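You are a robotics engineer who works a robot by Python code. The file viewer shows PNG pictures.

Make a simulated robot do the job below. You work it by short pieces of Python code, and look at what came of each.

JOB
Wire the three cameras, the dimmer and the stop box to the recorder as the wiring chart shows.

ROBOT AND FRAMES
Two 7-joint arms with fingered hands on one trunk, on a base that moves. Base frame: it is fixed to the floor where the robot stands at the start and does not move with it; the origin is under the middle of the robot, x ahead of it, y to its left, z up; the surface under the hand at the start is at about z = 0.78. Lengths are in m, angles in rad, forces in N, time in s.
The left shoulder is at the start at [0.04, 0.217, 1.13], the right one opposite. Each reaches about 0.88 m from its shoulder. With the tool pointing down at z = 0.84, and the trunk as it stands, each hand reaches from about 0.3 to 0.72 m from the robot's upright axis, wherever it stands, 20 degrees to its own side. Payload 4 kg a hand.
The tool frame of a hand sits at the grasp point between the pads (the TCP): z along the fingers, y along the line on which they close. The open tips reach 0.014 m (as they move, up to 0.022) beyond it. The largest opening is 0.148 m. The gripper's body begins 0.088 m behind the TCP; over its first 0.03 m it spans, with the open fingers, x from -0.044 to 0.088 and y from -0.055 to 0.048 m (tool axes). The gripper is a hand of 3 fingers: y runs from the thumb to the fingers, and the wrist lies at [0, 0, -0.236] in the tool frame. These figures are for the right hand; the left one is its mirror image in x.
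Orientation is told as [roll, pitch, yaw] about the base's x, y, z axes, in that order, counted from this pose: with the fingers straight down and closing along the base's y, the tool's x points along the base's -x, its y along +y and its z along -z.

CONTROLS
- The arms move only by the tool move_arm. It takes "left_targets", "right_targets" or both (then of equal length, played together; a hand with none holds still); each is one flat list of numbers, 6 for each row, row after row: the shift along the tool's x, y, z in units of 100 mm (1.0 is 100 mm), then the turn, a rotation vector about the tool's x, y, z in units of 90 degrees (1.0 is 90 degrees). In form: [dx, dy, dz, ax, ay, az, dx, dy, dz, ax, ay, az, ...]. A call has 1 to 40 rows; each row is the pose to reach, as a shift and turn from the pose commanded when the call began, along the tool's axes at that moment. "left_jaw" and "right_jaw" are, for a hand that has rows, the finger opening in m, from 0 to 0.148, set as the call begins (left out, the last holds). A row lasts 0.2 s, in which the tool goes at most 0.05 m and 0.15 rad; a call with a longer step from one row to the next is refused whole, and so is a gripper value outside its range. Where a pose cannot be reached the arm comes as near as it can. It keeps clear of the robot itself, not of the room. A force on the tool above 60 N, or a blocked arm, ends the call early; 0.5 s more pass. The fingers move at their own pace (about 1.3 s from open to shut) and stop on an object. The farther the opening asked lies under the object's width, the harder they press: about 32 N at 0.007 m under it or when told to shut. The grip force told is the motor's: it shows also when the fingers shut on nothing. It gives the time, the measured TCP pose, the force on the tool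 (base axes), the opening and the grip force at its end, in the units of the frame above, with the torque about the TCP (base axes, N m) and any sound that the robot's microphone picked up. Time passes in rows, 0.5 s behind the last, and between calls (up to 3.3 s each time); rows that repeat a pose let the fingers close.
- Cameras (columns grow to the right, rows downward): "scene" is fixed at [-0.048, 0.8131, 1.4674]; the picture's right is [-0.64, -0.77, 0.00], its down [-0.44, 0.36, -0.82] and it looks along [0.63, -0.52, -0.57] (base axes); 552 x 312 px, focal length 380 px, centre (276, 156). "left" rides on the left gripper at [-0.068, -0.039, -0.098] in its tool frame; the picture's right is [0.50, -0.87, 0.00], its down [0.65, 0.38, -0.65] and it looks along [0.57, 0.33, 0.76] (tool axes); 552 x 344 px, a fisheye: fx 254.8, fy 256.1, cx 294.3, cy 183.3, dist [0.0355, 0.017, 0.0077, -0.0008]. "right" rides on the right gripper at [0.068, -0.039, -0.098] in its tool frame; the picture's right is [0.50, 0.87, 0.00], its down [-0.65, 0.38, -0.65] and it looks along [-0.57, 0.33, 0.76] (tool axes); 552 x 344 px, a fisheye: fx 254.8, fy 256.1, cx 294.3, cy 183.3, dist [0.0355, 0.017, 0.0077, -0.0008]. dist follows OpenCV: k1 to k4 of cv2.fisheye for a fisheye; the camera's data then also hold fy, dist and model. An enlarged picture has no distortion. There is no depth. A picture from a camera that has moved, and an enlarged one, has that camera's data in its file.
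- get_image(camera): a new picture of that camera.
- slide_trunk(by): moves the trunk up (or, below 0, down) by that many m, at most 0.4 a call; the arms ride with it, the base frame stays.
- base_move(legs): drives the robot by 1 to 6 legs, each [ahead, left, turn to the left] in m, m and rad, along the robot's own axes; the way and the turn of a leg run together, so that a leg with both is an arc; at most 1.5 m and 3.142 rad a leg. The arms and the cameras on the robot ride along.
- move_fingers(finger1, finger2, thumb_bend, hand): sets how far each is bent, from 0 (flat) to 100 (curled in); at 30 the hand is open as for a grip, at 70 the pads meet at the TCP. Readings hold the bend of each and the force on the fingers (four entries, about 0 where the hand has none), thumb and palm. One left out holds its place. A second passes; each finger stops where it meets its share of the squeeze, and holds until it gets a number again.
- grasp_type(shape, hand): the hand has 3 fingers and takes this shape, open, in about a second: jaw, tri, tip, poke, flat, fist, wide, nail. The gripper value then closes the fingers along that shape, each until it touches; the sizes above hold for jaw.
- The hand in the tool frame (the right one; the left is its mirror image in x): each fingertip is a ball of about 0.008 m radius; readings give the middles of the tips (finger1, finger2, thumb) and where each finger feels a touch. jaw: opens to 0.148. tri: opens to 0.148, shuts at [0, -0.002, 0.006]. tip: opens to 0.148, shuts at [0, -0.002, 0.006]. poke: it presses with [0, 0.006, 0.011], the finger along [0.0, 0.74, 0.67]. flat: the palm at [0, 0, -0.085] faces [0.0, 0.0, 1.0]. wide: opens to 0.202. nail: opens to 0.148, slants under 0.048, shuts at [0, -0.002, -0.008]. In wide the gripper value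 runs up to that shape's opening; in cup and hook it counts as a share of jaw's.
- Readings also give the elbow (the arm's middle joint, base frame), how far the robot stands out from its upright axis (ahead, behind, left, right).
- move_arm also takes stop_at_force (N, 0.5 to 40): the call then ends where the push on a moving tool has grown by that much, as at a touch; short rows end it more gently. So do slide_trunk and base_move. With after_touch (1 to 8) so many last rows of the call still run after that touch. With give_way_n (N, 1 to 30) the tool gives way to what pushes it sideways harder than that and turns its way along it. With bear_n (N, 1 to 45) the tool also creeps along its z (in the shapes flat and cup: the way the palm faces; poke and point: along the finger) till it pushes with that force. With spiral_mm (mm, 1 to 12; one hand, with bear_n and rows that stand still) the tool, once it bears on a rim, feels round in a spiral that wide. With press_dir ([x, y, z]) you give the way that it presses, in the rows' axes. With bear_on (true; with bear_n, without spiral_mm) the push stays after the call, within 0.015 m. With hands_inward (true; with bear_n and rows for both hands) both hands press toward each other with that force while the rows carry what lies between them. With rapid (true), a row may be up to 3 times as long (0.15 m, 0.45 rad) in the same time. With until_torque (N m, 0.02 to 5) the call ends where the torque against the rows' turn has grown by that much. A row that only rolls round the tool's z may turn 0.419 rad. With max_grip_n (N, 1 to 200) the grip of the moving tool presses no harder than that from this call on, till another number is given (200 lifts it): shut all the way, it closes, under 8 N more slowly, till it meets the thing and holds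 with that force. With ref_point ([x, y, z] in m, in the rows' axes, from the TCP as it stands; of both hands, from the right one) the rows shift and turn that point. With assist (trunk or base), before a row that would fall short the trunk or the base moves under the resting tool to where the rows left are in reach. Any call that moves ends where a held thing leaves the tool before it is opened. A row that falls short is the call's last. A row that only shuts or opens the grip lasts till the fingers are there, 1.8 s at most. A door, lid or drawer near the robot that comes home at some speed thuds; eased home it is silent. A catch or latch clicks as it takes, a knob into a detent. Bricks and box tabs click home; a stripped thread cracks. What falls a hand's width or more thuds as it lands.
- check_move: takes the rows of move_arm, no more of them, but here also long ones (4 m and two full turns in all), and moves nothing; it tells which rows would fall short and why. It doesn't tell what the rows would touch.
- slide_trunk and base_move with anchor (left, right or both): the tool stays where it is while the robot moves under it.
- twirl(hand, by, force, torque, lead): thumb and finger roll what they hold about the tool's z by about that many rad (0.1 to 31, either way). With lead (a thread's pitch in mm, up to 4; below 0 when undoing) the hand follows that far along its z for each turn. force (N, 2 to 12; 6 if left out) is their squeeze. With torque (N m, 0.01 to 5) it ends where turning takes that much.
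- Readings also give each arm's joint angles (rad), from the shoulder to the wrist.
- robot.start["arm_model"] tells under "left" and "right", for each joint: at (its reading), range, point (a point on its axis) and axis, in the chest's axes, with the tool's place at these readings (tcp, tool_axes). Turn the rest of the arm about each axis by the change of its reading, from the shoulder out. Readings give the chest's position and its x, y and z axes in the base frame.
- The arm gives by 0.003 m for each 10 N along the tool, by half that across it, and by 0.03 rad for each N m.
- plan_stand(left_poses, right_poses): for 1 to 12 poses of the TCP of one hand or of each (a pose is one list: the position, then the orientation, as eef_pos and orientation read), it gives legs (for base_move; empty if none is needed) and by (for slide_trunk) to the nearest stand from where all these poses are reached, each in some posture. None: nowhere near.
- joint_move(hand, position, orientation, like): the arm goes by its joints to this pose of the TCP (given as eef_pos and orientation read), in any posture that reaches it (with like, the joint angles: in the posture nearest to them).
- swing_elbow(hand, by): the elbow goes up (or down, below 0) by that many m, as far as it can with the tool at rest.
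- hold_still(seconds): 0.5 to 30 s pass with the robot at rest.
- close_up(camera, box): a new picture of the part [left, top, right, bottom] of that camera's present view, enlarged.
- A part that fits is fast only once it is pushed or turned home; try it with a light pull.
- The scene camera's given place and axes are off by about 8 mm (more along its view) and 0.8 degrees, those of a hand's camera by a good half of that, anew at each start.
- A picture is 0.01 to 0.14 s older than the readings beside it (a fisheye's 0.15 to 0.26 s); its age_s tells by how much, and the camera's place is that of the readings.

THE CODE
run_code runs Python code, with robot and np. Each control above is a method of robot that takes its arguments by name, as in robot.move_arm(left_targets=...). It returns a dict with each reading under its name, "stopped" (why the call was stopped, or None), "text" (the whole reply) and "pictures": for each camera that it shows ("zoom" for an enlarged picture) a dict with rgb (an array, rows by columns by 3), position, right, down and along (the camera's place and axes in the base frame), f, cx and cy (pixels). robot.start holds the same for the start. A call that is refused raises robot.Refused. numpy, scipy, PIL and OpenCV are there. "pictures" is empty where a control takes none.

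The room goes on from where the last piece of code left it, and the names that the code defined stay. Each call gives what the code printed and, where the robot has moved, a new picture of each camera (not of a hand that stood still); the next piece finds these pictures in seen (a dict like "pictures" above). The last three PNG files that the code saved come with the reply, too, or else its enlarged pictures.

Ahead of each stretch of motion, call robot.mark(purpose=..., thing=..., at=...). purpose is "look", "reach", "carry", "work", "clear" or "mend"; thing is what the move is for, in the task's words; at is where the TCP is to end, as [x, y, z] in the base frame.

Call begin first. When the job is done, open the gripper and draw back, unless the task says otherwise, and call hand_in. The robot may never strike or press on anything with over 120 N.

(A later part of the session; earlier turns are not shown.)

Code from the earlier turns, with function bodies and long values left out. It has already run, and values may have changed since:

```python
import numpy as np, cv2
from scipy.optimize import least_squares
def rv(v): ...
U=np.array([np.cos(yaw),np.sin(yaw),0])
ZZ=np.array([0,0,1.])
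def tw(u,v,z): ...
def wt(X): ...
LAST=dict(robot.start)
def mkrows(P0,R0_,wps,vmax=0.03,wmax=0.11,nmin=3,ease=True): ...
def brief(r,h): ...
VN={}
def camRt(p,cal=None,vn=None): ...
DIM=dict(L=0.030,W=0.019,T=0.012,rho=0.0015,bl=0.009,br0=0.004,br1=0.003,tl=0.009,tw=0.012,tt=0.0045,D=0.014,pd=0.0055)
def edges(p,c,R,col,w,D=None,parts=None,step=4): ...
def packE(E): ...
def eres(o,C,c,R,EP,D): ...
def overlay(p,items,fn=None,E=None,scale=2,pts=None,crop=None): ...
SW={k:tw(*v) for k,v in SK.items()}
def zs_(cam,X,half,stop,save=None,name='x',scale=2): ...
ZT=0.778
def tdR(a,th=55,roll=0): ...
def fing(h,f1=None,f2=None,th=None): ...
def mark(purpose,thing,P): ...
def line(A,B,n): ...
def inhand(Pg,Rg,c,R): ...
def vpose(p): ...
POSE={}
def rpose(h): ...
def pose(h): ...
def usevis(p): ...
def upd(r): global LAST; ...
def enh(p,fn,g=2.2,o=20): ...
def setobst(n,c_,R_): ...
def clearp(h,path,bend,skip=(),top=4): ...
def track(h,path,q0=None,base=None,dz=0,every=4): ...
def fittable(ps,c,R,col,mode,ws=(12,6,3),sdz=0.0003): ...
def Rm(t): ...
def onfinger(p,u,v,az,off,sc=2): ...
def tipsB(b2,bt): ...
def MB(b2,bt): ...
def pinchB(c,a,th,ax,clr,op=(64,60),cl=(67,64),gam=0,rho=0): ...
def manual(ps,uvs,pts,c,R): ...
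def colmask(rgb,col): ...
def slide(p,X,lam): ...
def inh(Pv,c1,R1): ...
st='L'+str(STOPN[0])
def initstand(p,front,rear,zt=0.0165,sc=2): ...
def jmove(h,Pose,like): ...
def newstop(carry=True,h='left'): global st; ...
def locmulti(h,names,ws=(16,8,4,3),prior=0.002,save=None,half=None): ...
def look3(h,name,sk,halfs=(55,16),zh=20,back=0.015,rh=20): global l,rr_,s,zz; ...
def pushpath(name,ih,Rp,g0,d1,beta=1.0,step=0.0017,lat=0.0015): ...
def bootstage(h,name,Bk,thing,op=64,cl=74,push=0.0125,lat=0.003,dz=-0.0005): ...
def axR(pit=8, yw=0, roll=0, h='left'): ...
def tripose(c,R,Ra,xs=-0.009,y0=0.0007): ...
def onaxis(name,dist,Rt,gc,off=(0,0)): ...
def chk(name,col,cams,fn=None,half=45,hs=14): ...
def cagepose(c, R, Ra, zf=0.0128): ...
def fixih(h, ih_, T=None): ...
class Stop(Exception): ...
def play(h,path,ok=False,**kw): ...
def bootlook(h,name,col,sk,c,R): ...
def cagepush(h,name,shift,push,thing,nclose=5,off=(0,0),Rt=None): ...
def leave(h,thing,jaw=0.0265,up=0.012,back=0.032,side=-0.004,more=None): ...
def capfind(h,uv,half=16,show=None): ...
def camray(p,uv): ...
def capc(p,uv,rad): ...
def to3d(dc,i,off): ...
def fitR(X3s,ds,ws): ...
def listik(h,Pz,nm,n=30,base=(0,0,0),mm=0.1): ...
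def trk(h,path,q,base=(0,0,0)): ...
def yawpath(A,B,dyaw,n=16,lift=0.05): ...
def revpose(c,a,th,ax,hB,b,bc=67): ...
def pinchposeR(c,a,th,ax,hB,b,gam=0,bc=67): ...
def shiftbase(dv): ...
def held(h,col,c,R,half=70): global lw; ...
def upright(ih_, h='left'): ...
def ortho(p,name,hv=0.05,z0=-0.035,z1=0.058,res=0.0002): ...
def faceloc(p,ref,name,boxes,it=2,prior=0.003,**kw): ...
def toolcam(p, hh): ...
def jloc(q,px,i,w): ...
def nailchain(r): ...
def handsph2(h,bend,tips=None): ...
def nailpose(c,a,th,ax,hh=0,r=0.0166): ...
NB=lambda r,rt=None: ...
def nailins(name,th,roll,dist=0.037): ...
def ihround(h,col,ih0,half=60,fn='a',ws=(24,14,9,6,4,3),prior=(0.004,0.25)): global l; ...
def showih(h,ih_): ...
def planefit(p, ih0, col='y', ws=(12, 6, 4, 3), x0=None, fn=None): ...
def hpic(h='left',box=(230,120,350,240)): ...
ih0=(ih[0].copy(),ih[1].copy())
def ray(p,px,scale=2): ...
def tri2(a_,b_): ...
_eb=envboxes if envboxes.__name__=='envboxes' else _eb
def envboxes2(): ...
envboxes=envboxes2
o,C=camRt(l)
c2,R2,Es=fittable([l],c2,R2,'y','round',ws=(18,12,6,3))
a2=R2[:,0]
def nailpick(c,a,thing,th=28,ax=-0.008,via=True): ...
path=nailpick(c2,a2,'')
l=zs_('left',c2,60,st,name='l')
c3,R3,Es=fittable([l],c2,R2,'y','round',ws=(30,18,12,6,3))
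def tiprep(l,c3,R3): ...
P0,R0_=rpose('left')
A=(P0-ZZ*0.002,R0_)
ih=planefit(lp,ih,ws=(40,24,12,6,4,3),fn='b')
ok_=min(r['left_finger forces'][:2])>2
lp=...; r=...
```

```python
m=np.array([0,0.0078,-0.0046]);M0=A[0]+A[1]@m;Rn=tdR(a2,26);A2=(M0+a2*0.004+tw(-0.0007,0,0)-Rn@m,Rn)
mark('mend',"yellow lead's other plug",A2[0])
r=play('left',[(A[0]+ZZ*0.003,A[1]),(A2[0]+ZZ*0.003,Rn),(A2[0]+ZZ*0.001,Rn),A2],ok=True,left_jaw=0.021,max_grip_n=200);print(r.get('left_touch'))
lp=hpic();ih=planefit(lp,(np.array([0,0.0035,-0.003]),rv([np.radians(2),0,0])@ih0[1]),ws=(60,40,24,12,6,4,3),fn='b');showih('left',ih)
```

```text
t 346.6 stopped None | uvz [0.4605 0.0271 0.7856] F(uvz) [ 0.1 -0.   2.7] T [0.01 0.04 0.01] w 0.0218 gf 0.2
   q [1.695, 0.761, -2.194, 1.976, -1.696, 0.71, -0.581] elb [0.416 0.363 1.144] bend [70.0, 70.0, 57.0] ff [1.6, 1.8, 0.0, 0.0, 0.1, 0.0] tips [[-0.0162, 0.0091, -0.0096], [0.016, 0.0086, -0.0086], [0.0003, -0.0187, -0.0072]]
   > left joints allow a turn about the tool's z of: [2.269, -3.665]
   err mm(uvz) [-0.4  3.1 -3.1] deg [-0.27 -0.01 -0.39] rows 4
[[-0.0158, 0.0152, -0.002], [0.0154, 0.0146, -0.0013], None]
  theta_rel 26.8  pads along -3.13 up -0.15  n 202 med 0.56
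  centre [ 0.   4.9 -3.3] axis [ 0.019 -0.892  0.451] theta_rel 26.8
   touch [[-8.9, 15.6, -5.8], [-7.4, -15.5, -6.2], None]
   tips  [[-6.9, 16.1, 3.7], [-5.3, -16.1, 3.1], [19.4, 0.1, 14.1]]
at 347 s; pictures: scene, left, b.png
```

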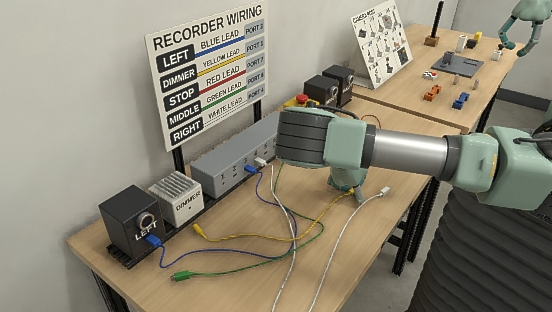

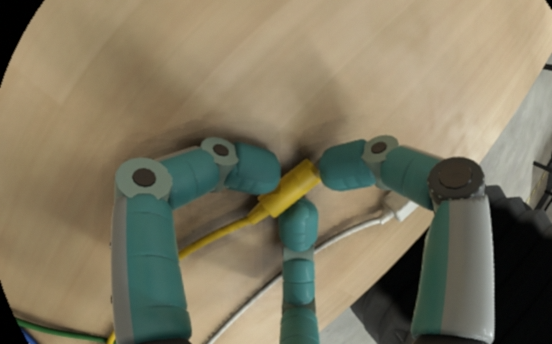

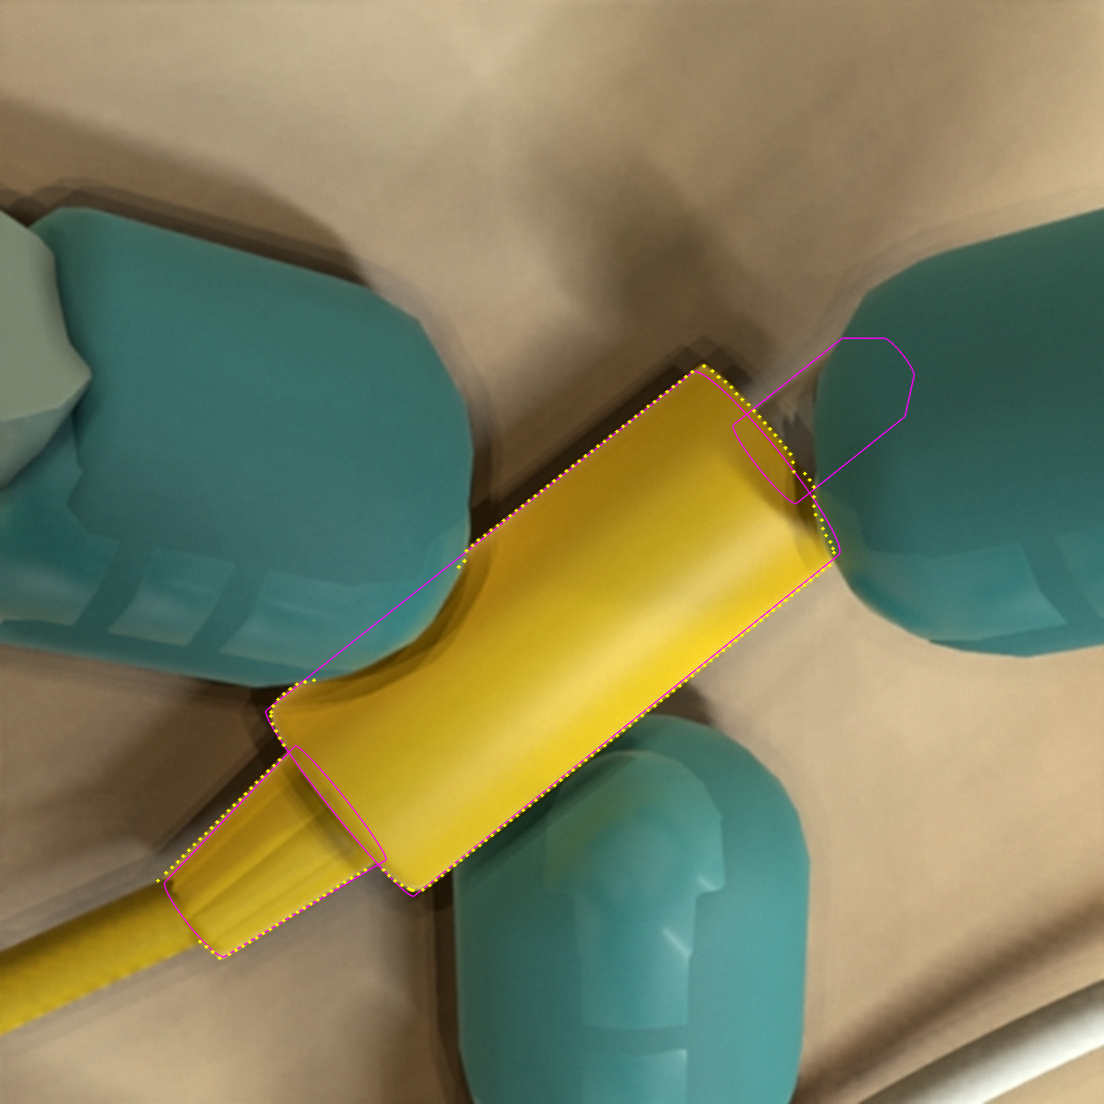

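```python
A=pose('left')
r=play('left',[A]*4,ok=True,left_jaw=0.0,max_grip_n=5);print(r.get('left_touch'))
lp=hpic();ih=planefit(lp,ih,ws=(40,24,12,6,4,3),fn='b');showih('left',ih)
ok_=min(r['left_finger forces'][:2])>2
if ok_:
    B=(A[0]+ZZ*0.013,A[1]);mark('carry',"yellow lead's plug to port 1",SW[1]-U*0.03)
    r=play('left',line(A,B,3)+[B],ok=True,left_jaw=0.0,max_grip_n=16);print(r.get('left_touch'))
    lp=hpic();ihc=planefit(lp,(ih[0],rv([np.radians(-7),0,0])@ih[1]),ws=(40,24,12,6,4,3),fn='a');showih('left',ihc)
```

```text
t 348.0 stopped None | uvz [0.4608 0.0267 0.7851] F(uvz) [-0.3 -1.9  2.8] T [-0.01 -0.01  0.  ] w 0.0141 gf 5.4
   q [1.693, 0.759, -2.192, 1.972, -1.686, 0.714, -0.6] elb [0.416 0.364 1.144] bend [72.0, 72.0, 59.0] ff [3.2, 4.0, 0.1, 0.1, 4.9, 0.0] tips [[-0.0119, 0.0058, -0.0084], [0.012, 0.0063, -0.0078], [-0.0005, -0.0153, -0.0085]]
   > left joints allow a turn about the tool's z of: [2.269, -3.665]
   err mm(uvz) [ 0.3 -0.4 -0.5] deg [-0.06  0.25  0.39] rows 4
[[-0.0053, 0.0082, -0.0059], [0.0064, 0.0067, -0.0058], [0.0002, -0.0085, -0.0031]]
  theta_rel 25.2  pads along -0.80 up -0.15  n 154 med 1.04
  centre [ 0.   7.  -4.4] axis [ 0.019 -0.905  0.425] theta_rel 25.2
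   touch [[-1.8, 5.3, 0.9], [-0.2, -6.4, 1.4], [14.6, 0.1, 5.4]]
   tips  [[-0.8, 11.9, 4.1], [-0.6, -12.0, 3.4], [18.4, 0.9, 13.2]]
t 349.1 stopped None | uvz [0.4606 0.0269 0.7961] F(uvz) [-0.7  0.5  0.2] T [ 0.02 -0.03  0.  ] w 0.012 gf 16.5
   q [1.717, 0.766, -2.185, 1.986, -1.674, 0.737, -0.606] elb [0.415 0.366 1.152] bend [73.0, 72.0, 60.0] ff [11.5, 13.6, 0.1, 0.0, 11.8, 0.0] tips [[-0.0119, 0.0058, -0.0084], [0.0119, 0.0063, -0.0095], [-0.0004, -0.0132, -0.0093]]
   > left joints allow a turn about the tool's z of: [2.269, -3.665]
   err mm(uvz) [-0.3  0.2 -2. ] deg [ 0.   -0.05 -0.1 ] rows 4
[[-0.0047, 0.007, -0.0041], [0.0062, 0.0075, -0.0031], [-0.0008, -0.0084, -0.003]]
  theta_rel 34.9  pads along 0.45 up -1.13  n 155 med 0.60
  centre [ 0.   7.5 -5.8] axis [ 0.019 -0.82   0.571] theta_rel 34.9
   touch [[1.3, 4.7, -1.1], [1.7, -6.2, -2.2], [14.6, 1.1, 6.8]]
   tips  [[-0.3, 11.9, 3.1], [-0.9, -11.9, 3.7], [15.0, 0.7, 14.7]]
at 349 s; pictures: scene, left, b.png, a.png
```

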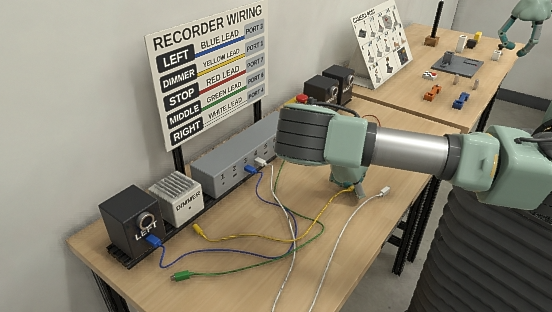

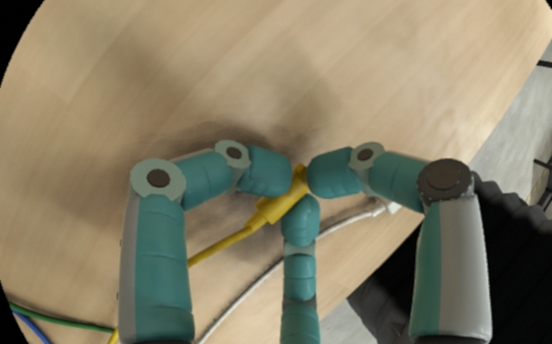

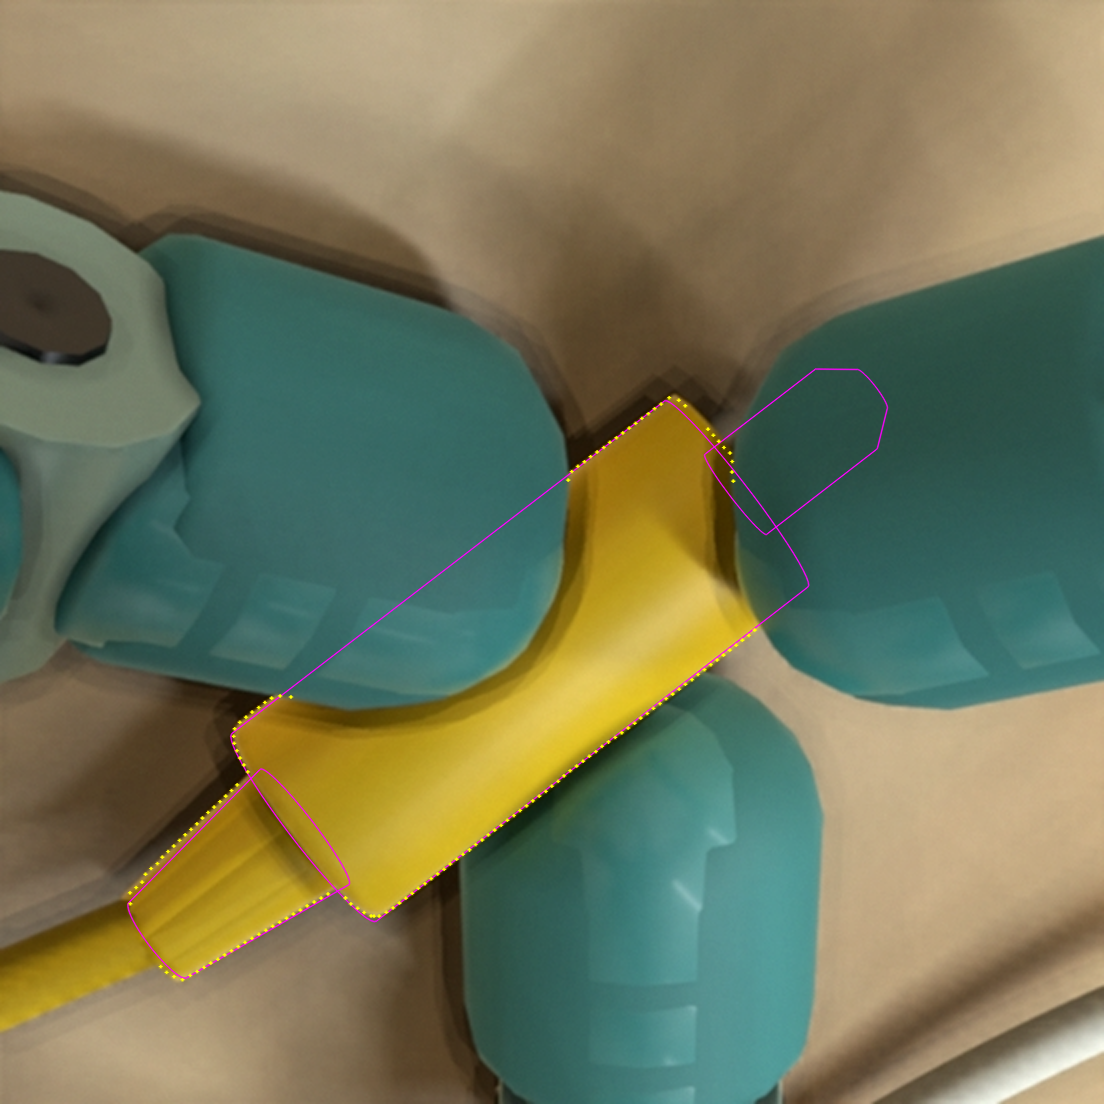

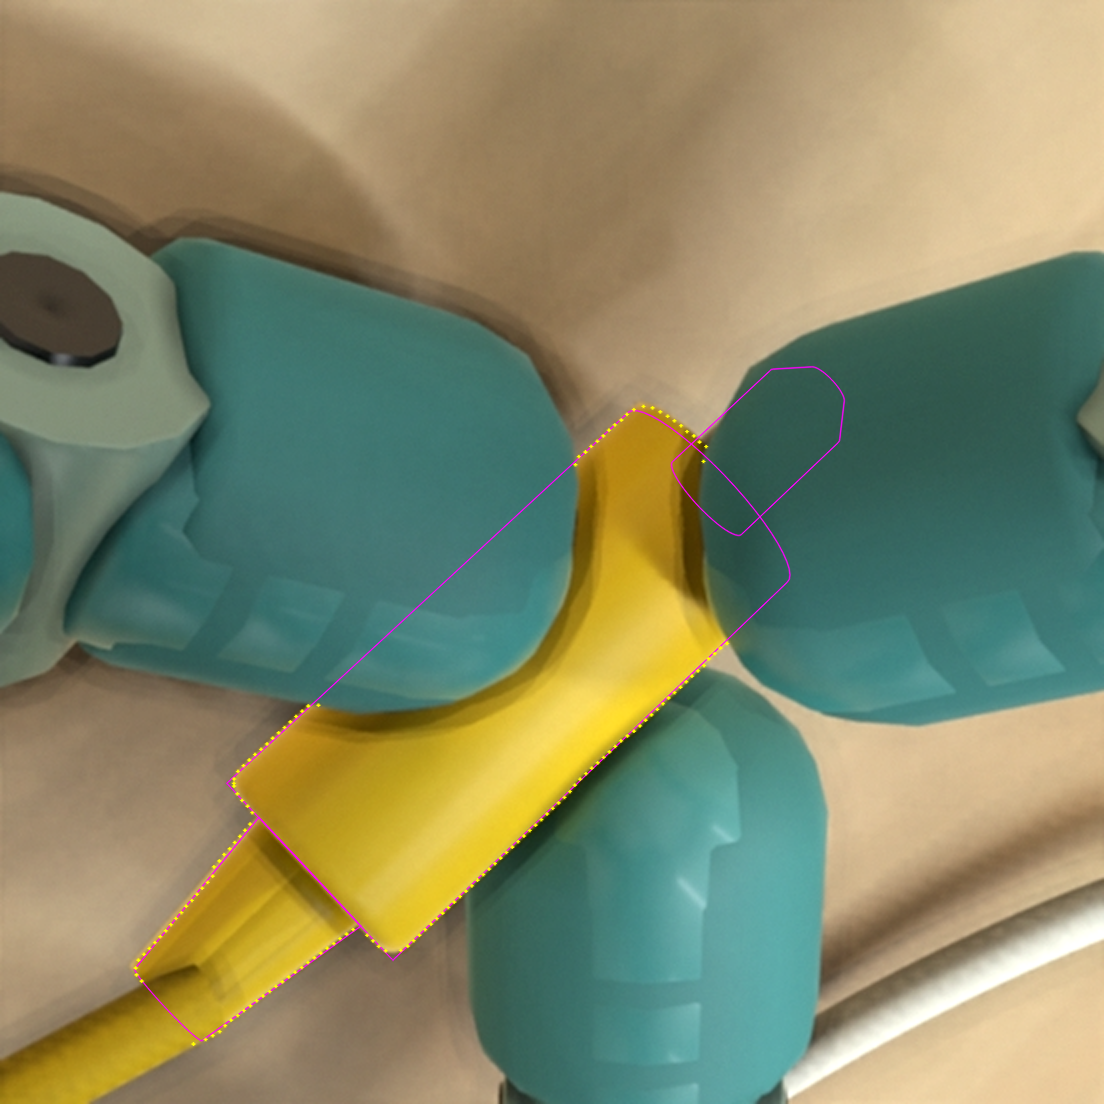

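```python
r=fing('left',th=0);print(r.get('left_touch'))
lp=hpic();ihc=planefit(lp,ihc,ws=(40,24,12,6,4,3),fn='b');showih('left',ihc)
r=upd(robot.hold_still(seconds=1.5));brief(r,'left');print(r.get('left_touch'))
lp2=hpic();ihc=planefit(lp2,ihc,ws=(24,12,6,4,3),fn='a');showih('left',ihc)
```

```text
t 350.3 stopped None | uvz [0.4607 0.0268 0.7964] F(uvz) [ 0.5  0.2 -0.1] T [0.02 0.01 0.  ] w 0.0551 gf 8.9
   q [1.717, 0.766, -2.185, 1.986, -1.674, 0.737, -0.607] elb [0.415 0.366 1.152] bend [73.0, 73.0, 37.0] ff [8.9, 8.6, 0.0, 0.0, 0.0, 0.0] tips [[-0.0111, 0.0033, -0.0089], [0.0118, 0.0028, -0.01], [-0.0003, -0.0661, -0.0017]]
[[-0.0061, 0.0039, -0.006], [0.0065, 0.0032, -0.0065], None]
  theta_rel 30.2  pads along -2.91 up -3.75  n 189 med 0.65
  centre [ 0.   3.4 -6.4] axis [ 0.019 -0.864  0.503] theta_rel 30.2
   touch [[-0.4, 6.1, -0.6], [0.2, -6.5, 0.2], None]
   tips  [[-1.4, 11.1, 2.2], [-1.1, -11.8, 3.4], [62.4, 1.5, 30.9]]
t 351.8 stopped None | uvz [0.4607 0.0268 0.7964] F(uvz) [0.8 0.1 0.2] T [ 0.02 -0.01  0.02] w 0.0609 gf 8.3
   q [1.717, 0.766, -2.185, 1.986, -1.674, 0.737, -0.607] elb [0.415 0.366 1.152] bend [73.0, 73.0, 35.0] ff [8.9, 8.4, 0.0, 0.0, 0.0, 0.1] tips [[-0.0111, 0.0033, -0.0089], [0.0118, 0.0028, -0.01], [0.0, -0.0722, -0.0025]]
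[[-0.0047, 0.004, -0.0052], [0.0079, 0.0036, -0.0065], None]
  theta_rel 29.6  pads along -2.98 up -3.67  n 189 med 0.68
  centre [ 0.   3.4 -6.3] axis [ 0.019 -0.869  0.494] theta_rel 29.6
   touch [[-0.1, 4.7, -1.3], [-0.1, -7.9, 0.1], None]
   tips  [[-1.4, 11.1, 2.3], [-1.1, -11.8, 3.5], [67.6, 1.3, 34.0]]
at 352 s; pictures: scene, left, b.png, a.png
```

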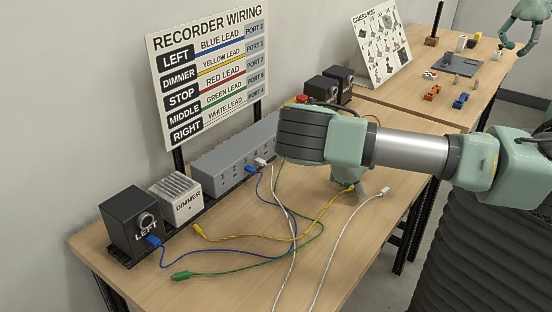

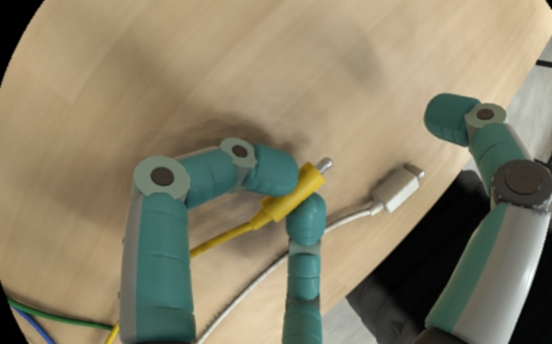

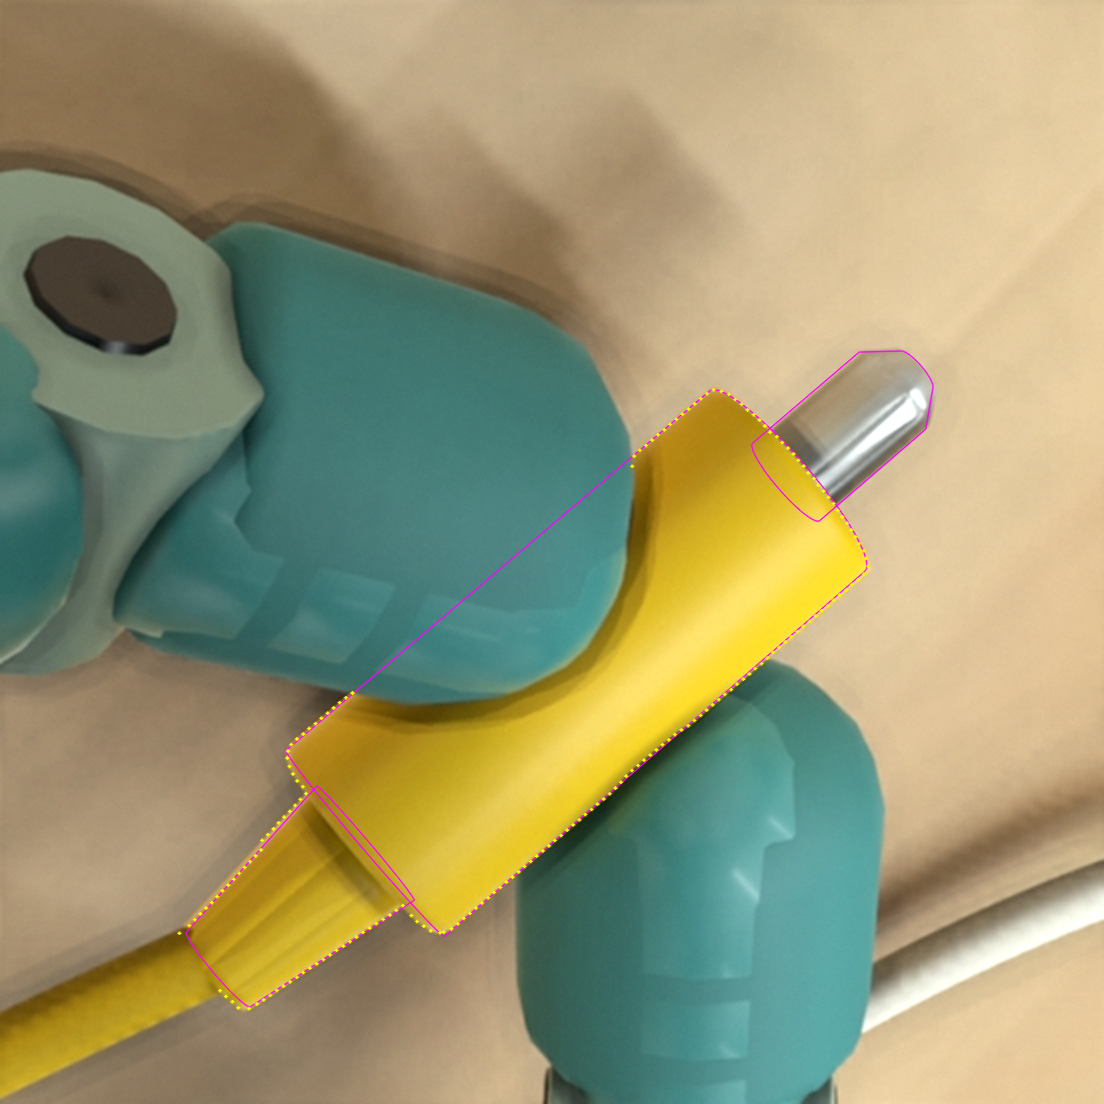

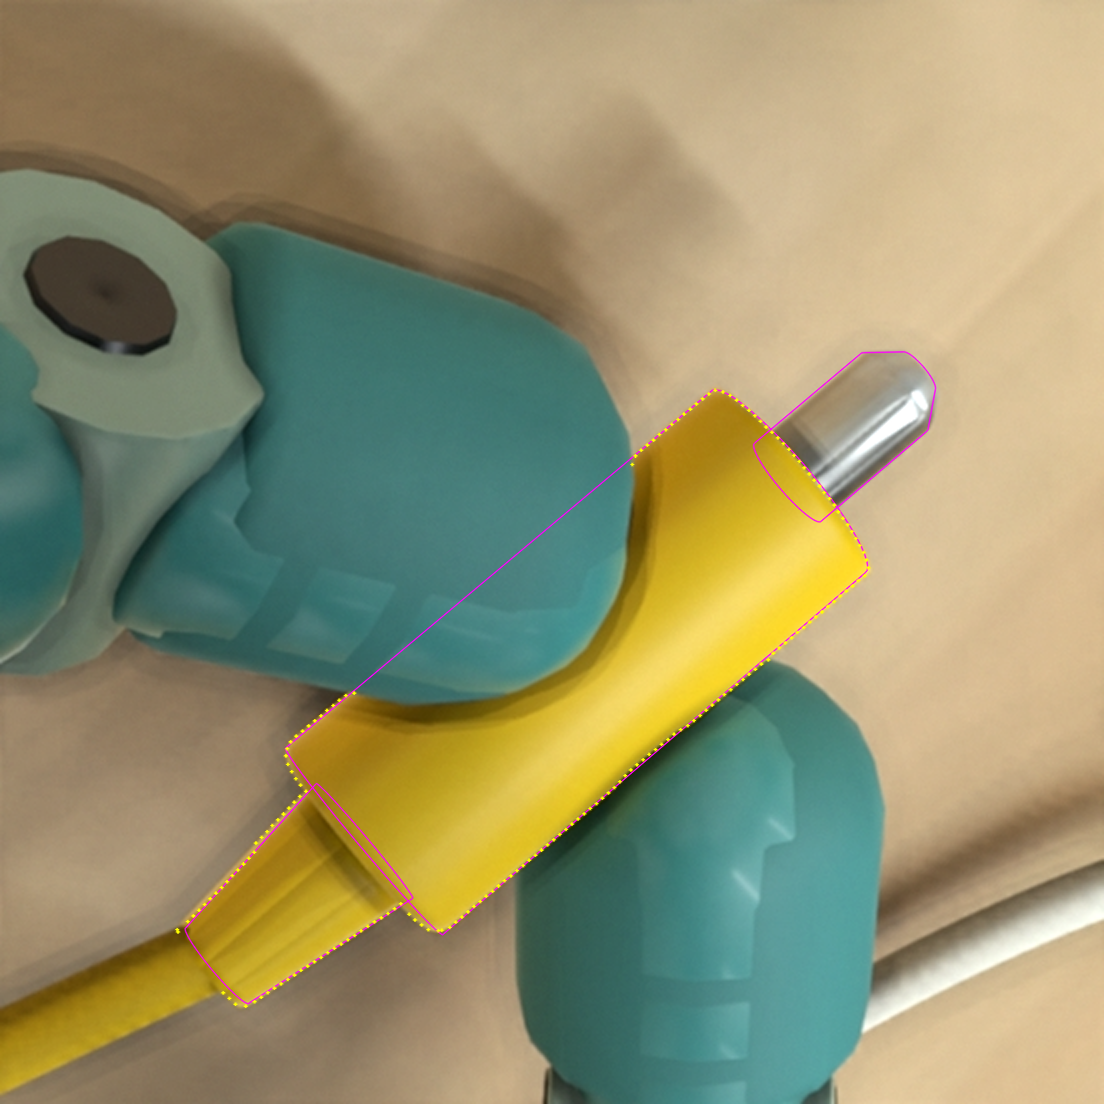

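```python
r=fing('left',f1=82,f2=82,th=0);print(r.get('left_touch'))
lp=hpic();ihc=planefit(lp,ihc,ws=(40,24,12,6,4,3),fn='b');showih('left',ihc)
```

```text
t 352.9 stopped None | uvz [0.4607 0.0268 0.7964] F(uvz) [ 1.  -0.7  0. ] T [-0.01 -0.02 -0.01] w 0.0934 gf 5.2
   q [1.717, 0.766, -2.185, 1.986, -1.674, 0.737, -0.607] elb [0.415 0.366 1.152] bend [72.0, 71.0, 0.0] ff [5.2, 5.4, 0.0, 0.0, 0.0, 0.0] tips [[-0.0113, 0.0037, -0.0039], [0.0125, 0.0039, -0.0034], [-0.0011, -0.1043, -0.0087]]
[[-0.0043, 0.0057, -0.0021], [0.0072, 0.0058, -0.0026], None]
  theta_rel 36.3  pads along -5.32 up 1.70  n 175 med 1.13
  centre [ 0.   4.5 -0.1] axis [ 0.019 -0.806  0.592] theta_rel 36.3
   touch [[-2.2, 4.3, 0.9], [-2.4, -7.2, 1.3], None]
   tips  [[-1.8, 11.3, 3.6], [-1.2, -12.5, 3.0], [82.6, 2.7, 71.3]]
at 353 s; pictures: scene, left, b.png
```

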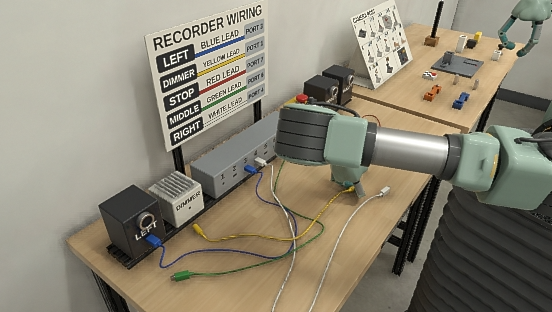

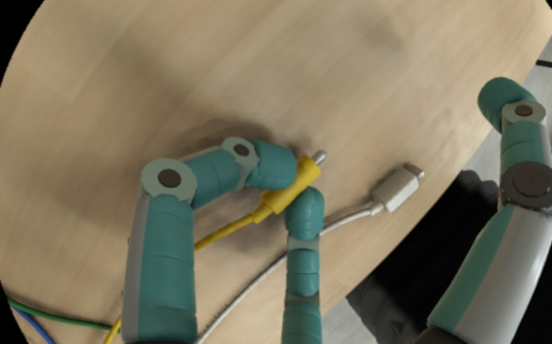

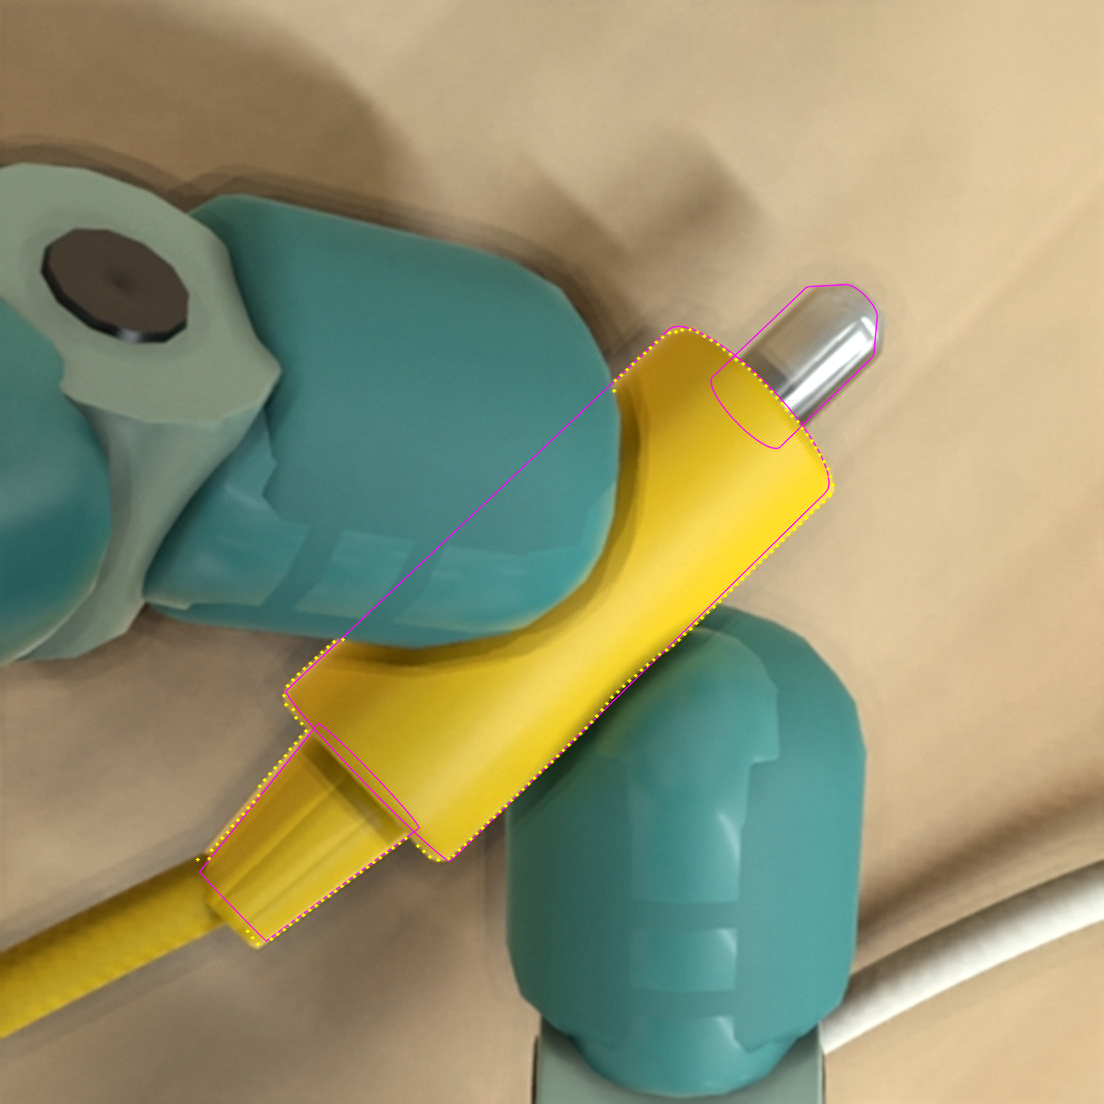

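```python
lp2=hpic();ihc2=planefit(lp2,ihc,ws=(24,12,6,4,3),fn='a')
Pv=vpose(lp2);print(wt(Pv[0]+Pv[1]@ihc2[0]),wt(Pv[1]@ihc2[1][:,0]),wt(pose('left')[0]),wt(A2[0]))
```

```text
theta_rel 36.3  pads along -5.31 up 1.69  n 175 med 1.29
[0.4621 0.0327 0.7923] [-0.1746 -0.9677 -0.1816] [0.4623 0.0261 0.7957] [0.4623 0.0261 0.7827]
at 353 s; pictures: a.png
```

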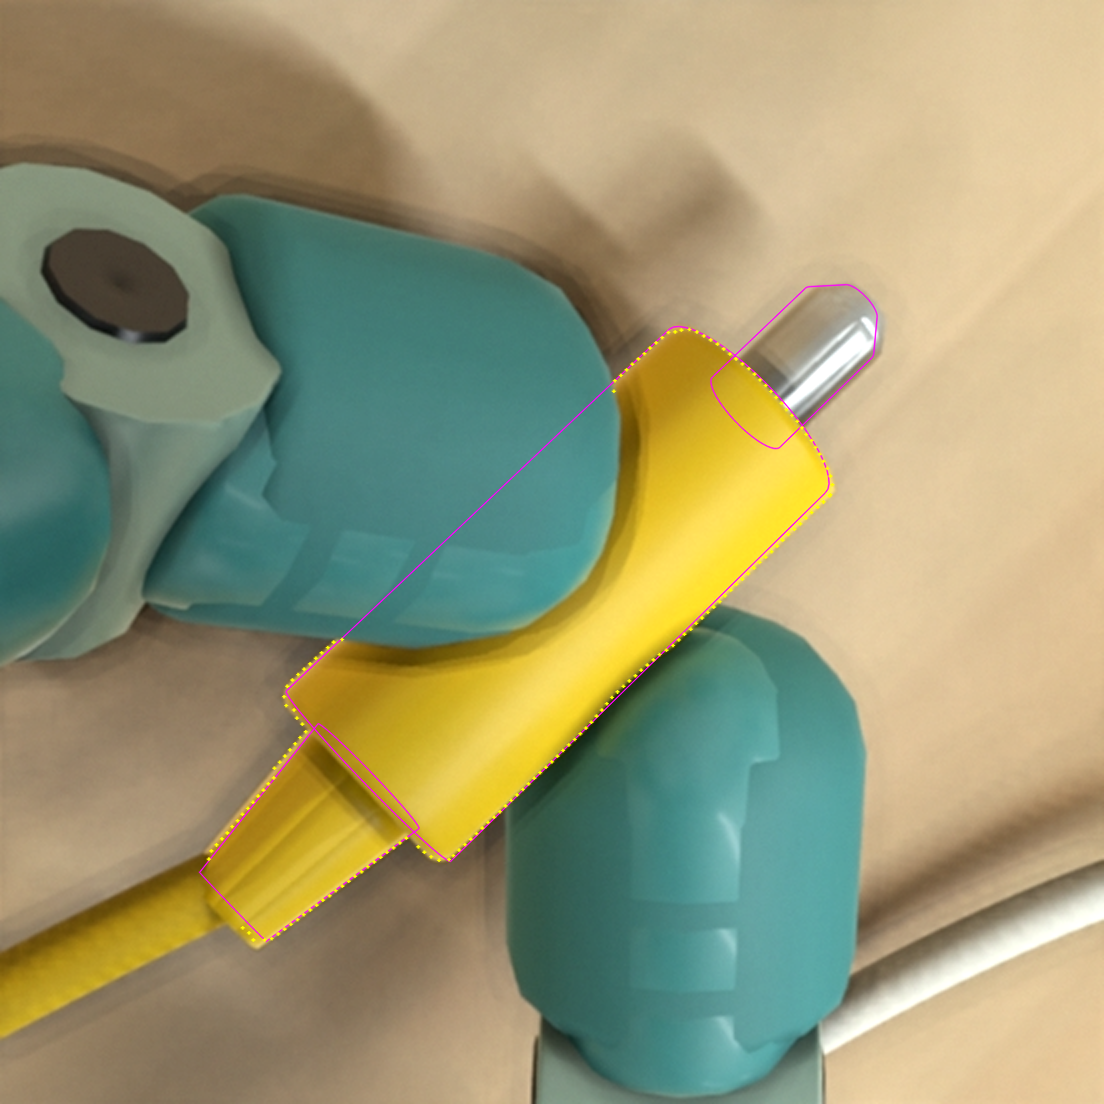

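```python
P0,R0_=pose('left');A3=(A2[0]+a2*0.003,A2[1])
mark('mend',"yellow lead's other plug",A3[0])
r=play('left',line((P0,R0_),A3,4)+[A3]*4,ok=True,left_jaw=0.0,max_grip_n=8);print(r['left_shape'],r.get('left_touch'))
lp=hpic();ih=planefit(lp,ih,ws=(60,40,24,12,6,4,3),fn='a');showih('left',ih)
```

```text
t 354.8 stopped None | uvz [0.4604 0.0229 0.7842] F(uvz) [ 0.2 -0.3  2.4] T [ 0.03  0.   -0.01] w 0.0704 gf 7.5
   q [1.688, 0.75, -2.187, 1.97, -1.698, 0.716, -0.585] elb [0.419 0.36  1.139] bend [73.0, 73.0, 33.0] ff [11.7, 11.6, 0.0, 0.0, 0.0, 0.0] tips [[-0.0114, 0.0007, -0.008], [0.0122, 0.0007, -0.0073], [0.0001, -0.06, 0.0072]]
   > left joints allow a turn about the tool's z of: [2.443, -3.665]
   err mm(uvz) [ 0.1 -1.   0.8] deg [ 0.  0. -0.] rows 8
nail [[-0.0045, 0.0023, -0.0028], [0.0066, 0.0017, -0.0032], None]
  theta_rel 23.8  pads along -6.88 up -0.87  n 176 med 0.81
  centre [ 0.   1.2 -2.6] axis [ 0.019 -0.915  0.403] theta_rel 23.8
   touch [[-1.2, 4.5, -0.3], [-0.6, -6.6, 0.3], None]
   tips  [[-2.0, 11.4, 5.1], [-1.2, -12.2, 4.5], [59.9, 1.1, 15.7]]
at 355 s; pictures: scene, left, a.png
```

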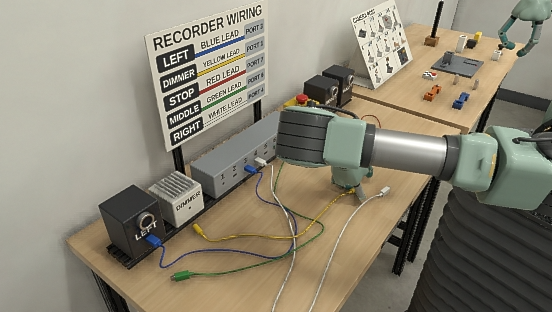

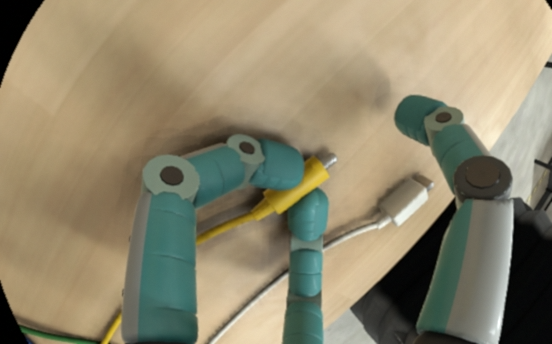

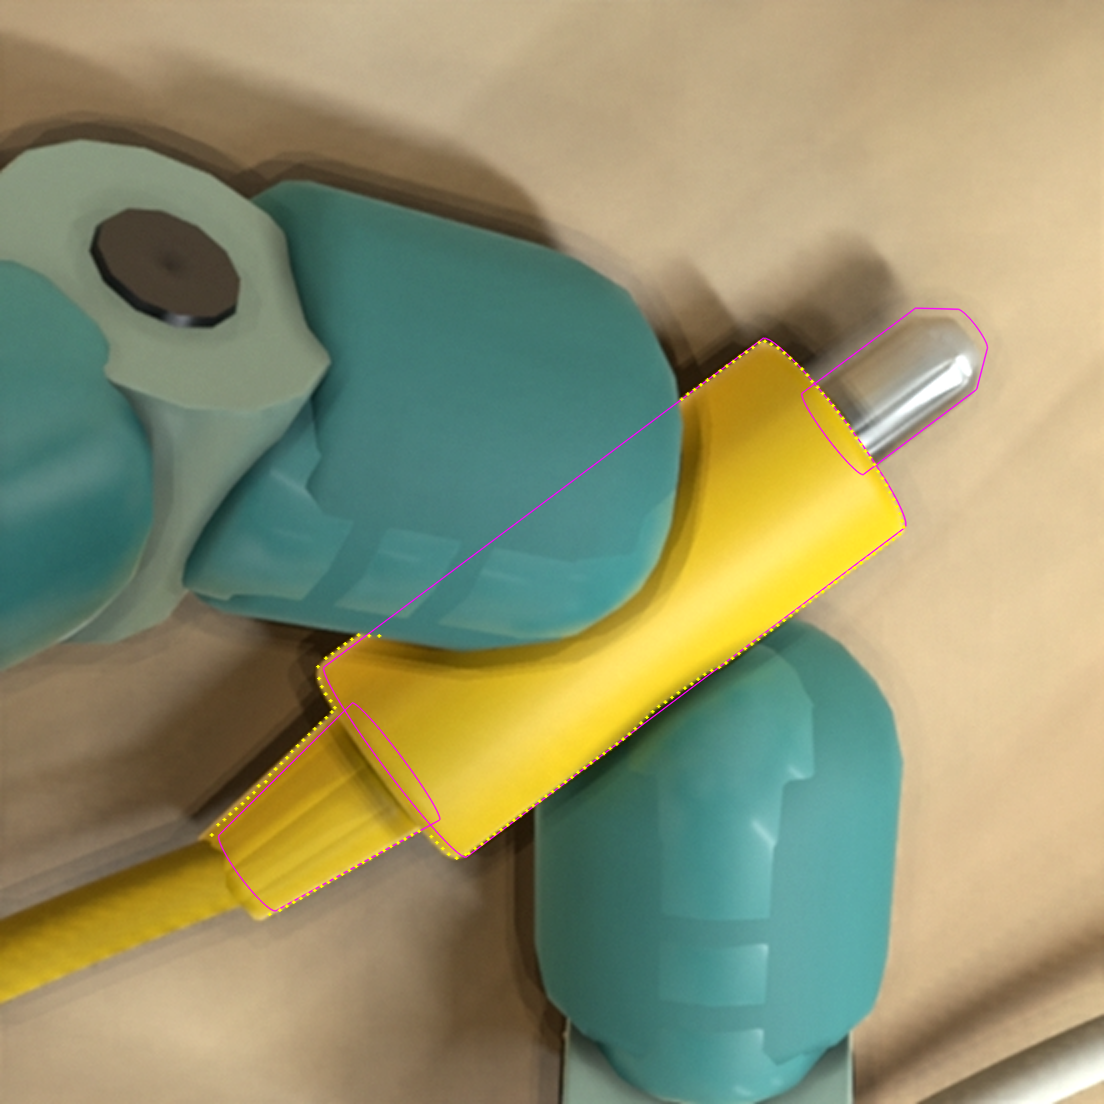

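```python
P0,R0_=pose('left');m=np.array([0,0.002,-0.003]);M0=P0+R0_@m
path=[(M0-ZZ*min(0.002,0.0007*(k+1))-tdR(a2,th)@m,tdR(a2,th)) for k,th in enumerate((28,32,36,40,42))]
path+=[(path[-1][0]+ZZ*x_,path[-1][1]) for x_ in(0.001,0.006,0.012,0.017)]
mark('carry',"yellow lead's plug to port 1",SW[1]-U*0.03)
r=play('left',path,ok=True,left_jaw=0.0,max_grip_n=11);print(r.get('left_touch'))
lp=hpic();ihc=planefit(lp,(np.array([0,0.0005,-0.003]),rv([np.radians(-13),0,0])@ih[1]),ws=(60,40,24,12,6,4,3),fn='a');showih('left',ihc)
```

```text
t 357.3 stopped None | uvz [0.4602 0.0222 0.7993] F(uvz) [0.3 1.2 0.2] T [ 0.    0.02 -0.02] w 0.0711 gf 10.7
   q [1.511, 0.925, -2.002, 1.941, -1.381, 0.611, -0.983] elb [0.387 0.415 1.099] bend [74.0, 74.0, 32.0] ff [13.5, 13.2, 0.0, 0.1, 0.0, 0.1] tips [[-0.0112, -0.0016, -0.0073], [0.011, -0.0005, -0.0085], [-0.0002, -0.056, 0.007]]
   > left joints allow a turn about the tool's z of: [1.92, -4.712]
   err mm(uvz) [-0.2 -0.3 -0.8] deg [-0.01 -0.15  0.02] rows 9
[[-0.0056, -0.001, -0.0035], [0.0062, 0.0001, -0.0051], None]
  theta_rel 23.2  pads along -8.59 up -2.35  n 177 med 1.29
  centre [ 0.  -1.  -3.4] axis [ 0.019 -0.919  0.394] theta_rel 23.2
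   touch [[-0.2, 5.6, 0.1], [-1.6, -6.2, 1.1], None]
   tips  [[-1.2, 11.2, 3.8], [-2.3, -11.0, 4.5], [54.6, 1.3, 12.1]]
at 357 s; pictures: scene, left, a.png
```

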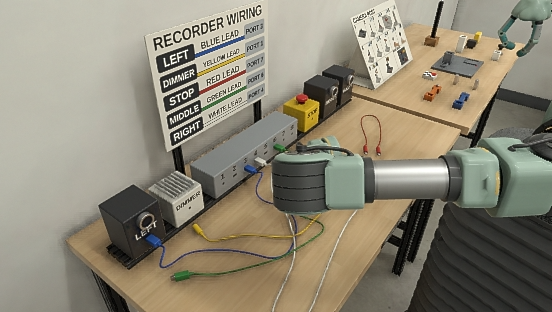

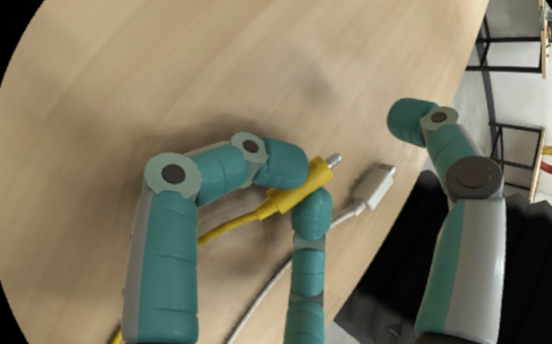

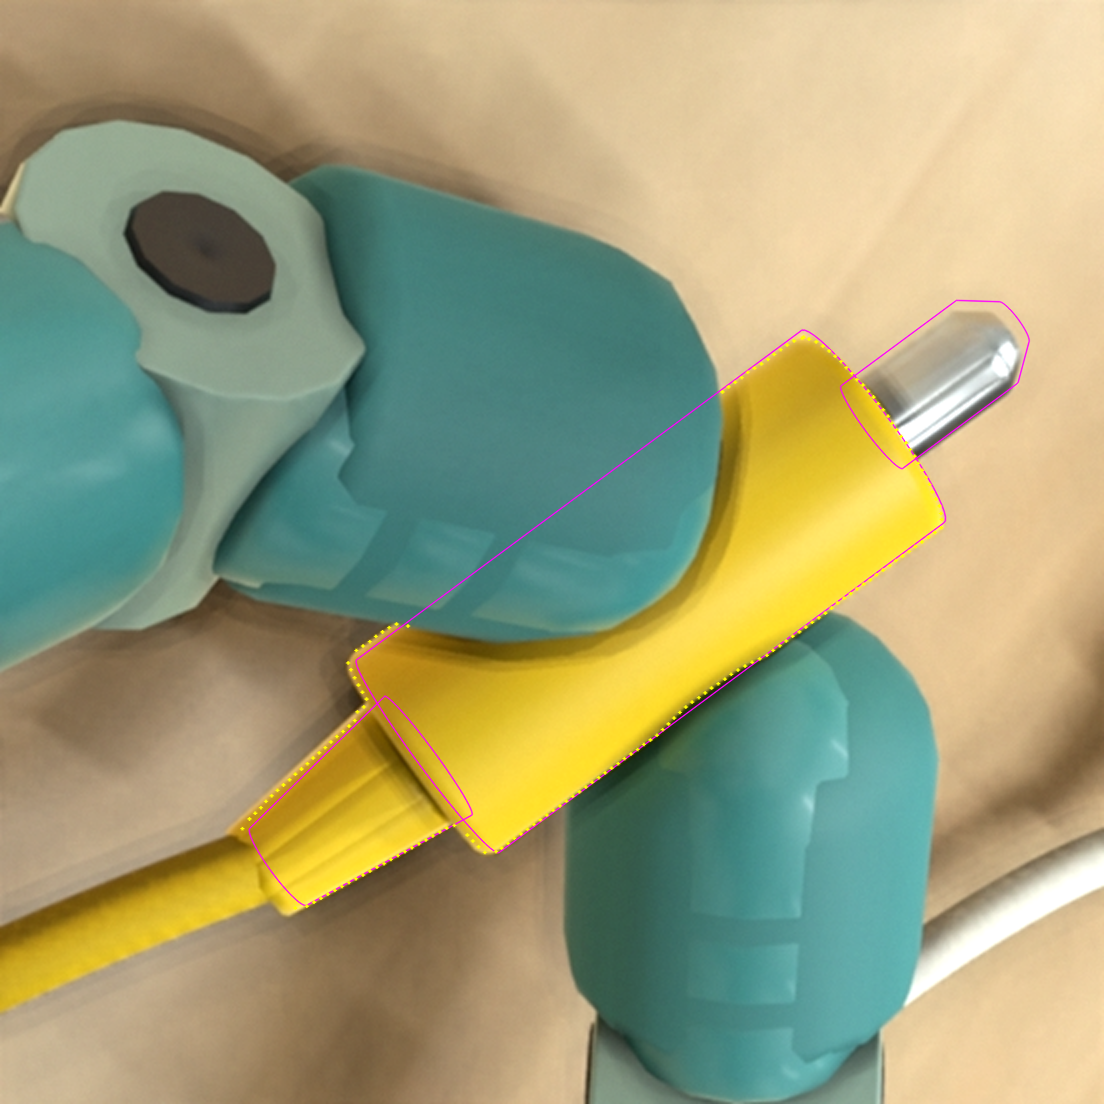

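```python
def twoview(lp,p2,ih0,col='y',ws=(14,9,6,4,3),fn=None,xs=0.0005):
    # hand view fixes the in-hand pose; the second view, free to shift, adds the direction
    Pv=vpose(lp);o,C=camRt(lp);o2,C2=camRt(p2);v=np.zeros(7);x0=ih0[0][0]
    def un(v):
        R_=ih0[1]@rv([0,v[3]*0.03,v[4]*0.03]);c_=ih0[0]+v[:3]*1e-3;return Pv[0]+Pv[1]@c_,Pv[1]@R_,C2[:,:2]@v[5:7]*1e-3
    for k,w in enumerate(ws):
        c_,R_,d=un(v);E=edges(lp,c_,R_,col,w);E2=edges(p2,c_+d,R_,col,w*1.5);EP,EP2=packE(E),packE(E2);px=np.linalg.norm(c_-o)/lp['f'];px2=np.linalg.norm(c_-o2)/p2['f']
        def f(v_):
            c_,R_,d=un(v_);return np.r_[eres(o,C,c_,R_,EP,DIM)/px/max(0.7,w/6),eres(o2,C2,c_+d,R_,EP2,DIM)/px2/max(0.7,w/6),v_[0]*1e-3/xs*8,v_[5:7]/3]
        r_=least_squares(f,v,loss='cauchy');v=r_.x
    c_,R_,d=un(v);print('  n',len(E),len(E2),'med %.2f %.2f'%(np.median(np.abs(r_.fun[:len(E)])),np.median(np.abs(r_.fun[len(E):]))),'shift',v[5:7].round(1))
    if fn: overlay(enh(lp,None,1.3,5),[(c_,R_,col)],'a',E);overlay(enh(p2,None,1.3,5),[(c_+d,R_,col)],'b',E2)
    return inhand(*Pv,c_,R_)
newstop(True,'left');lp=hpic();Pv=vpose(lp);X=Pv[0]+Pv[1]@ihc[0]
rr_=zs_('right',X,12,None,name='rr')
ih2=twoview(lp,rr_,(ihc[0]+[0.0003,0,0],ihc[1]),ws=(24,14,9,6,4,3),fn=1);showih('left',ih2)
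```

```text
n 186 39 med 0.81 0.58 shift [-3.4 -1.9]
  centre [-1.5 -1.3 -5.2] axis [ 0.058 -0.899  0.435] theta_rel 25.8
   touch [[0.2, 4.1, -1.7], [-0.8, -7.8, -0.7], None]
   tips  [[-1.2, 9.6, 2.0], [-1.4, -12.6, 2.6], [54.5, 1.9, 12.9]]
at 360 s; pictures: a.png, b.png
```

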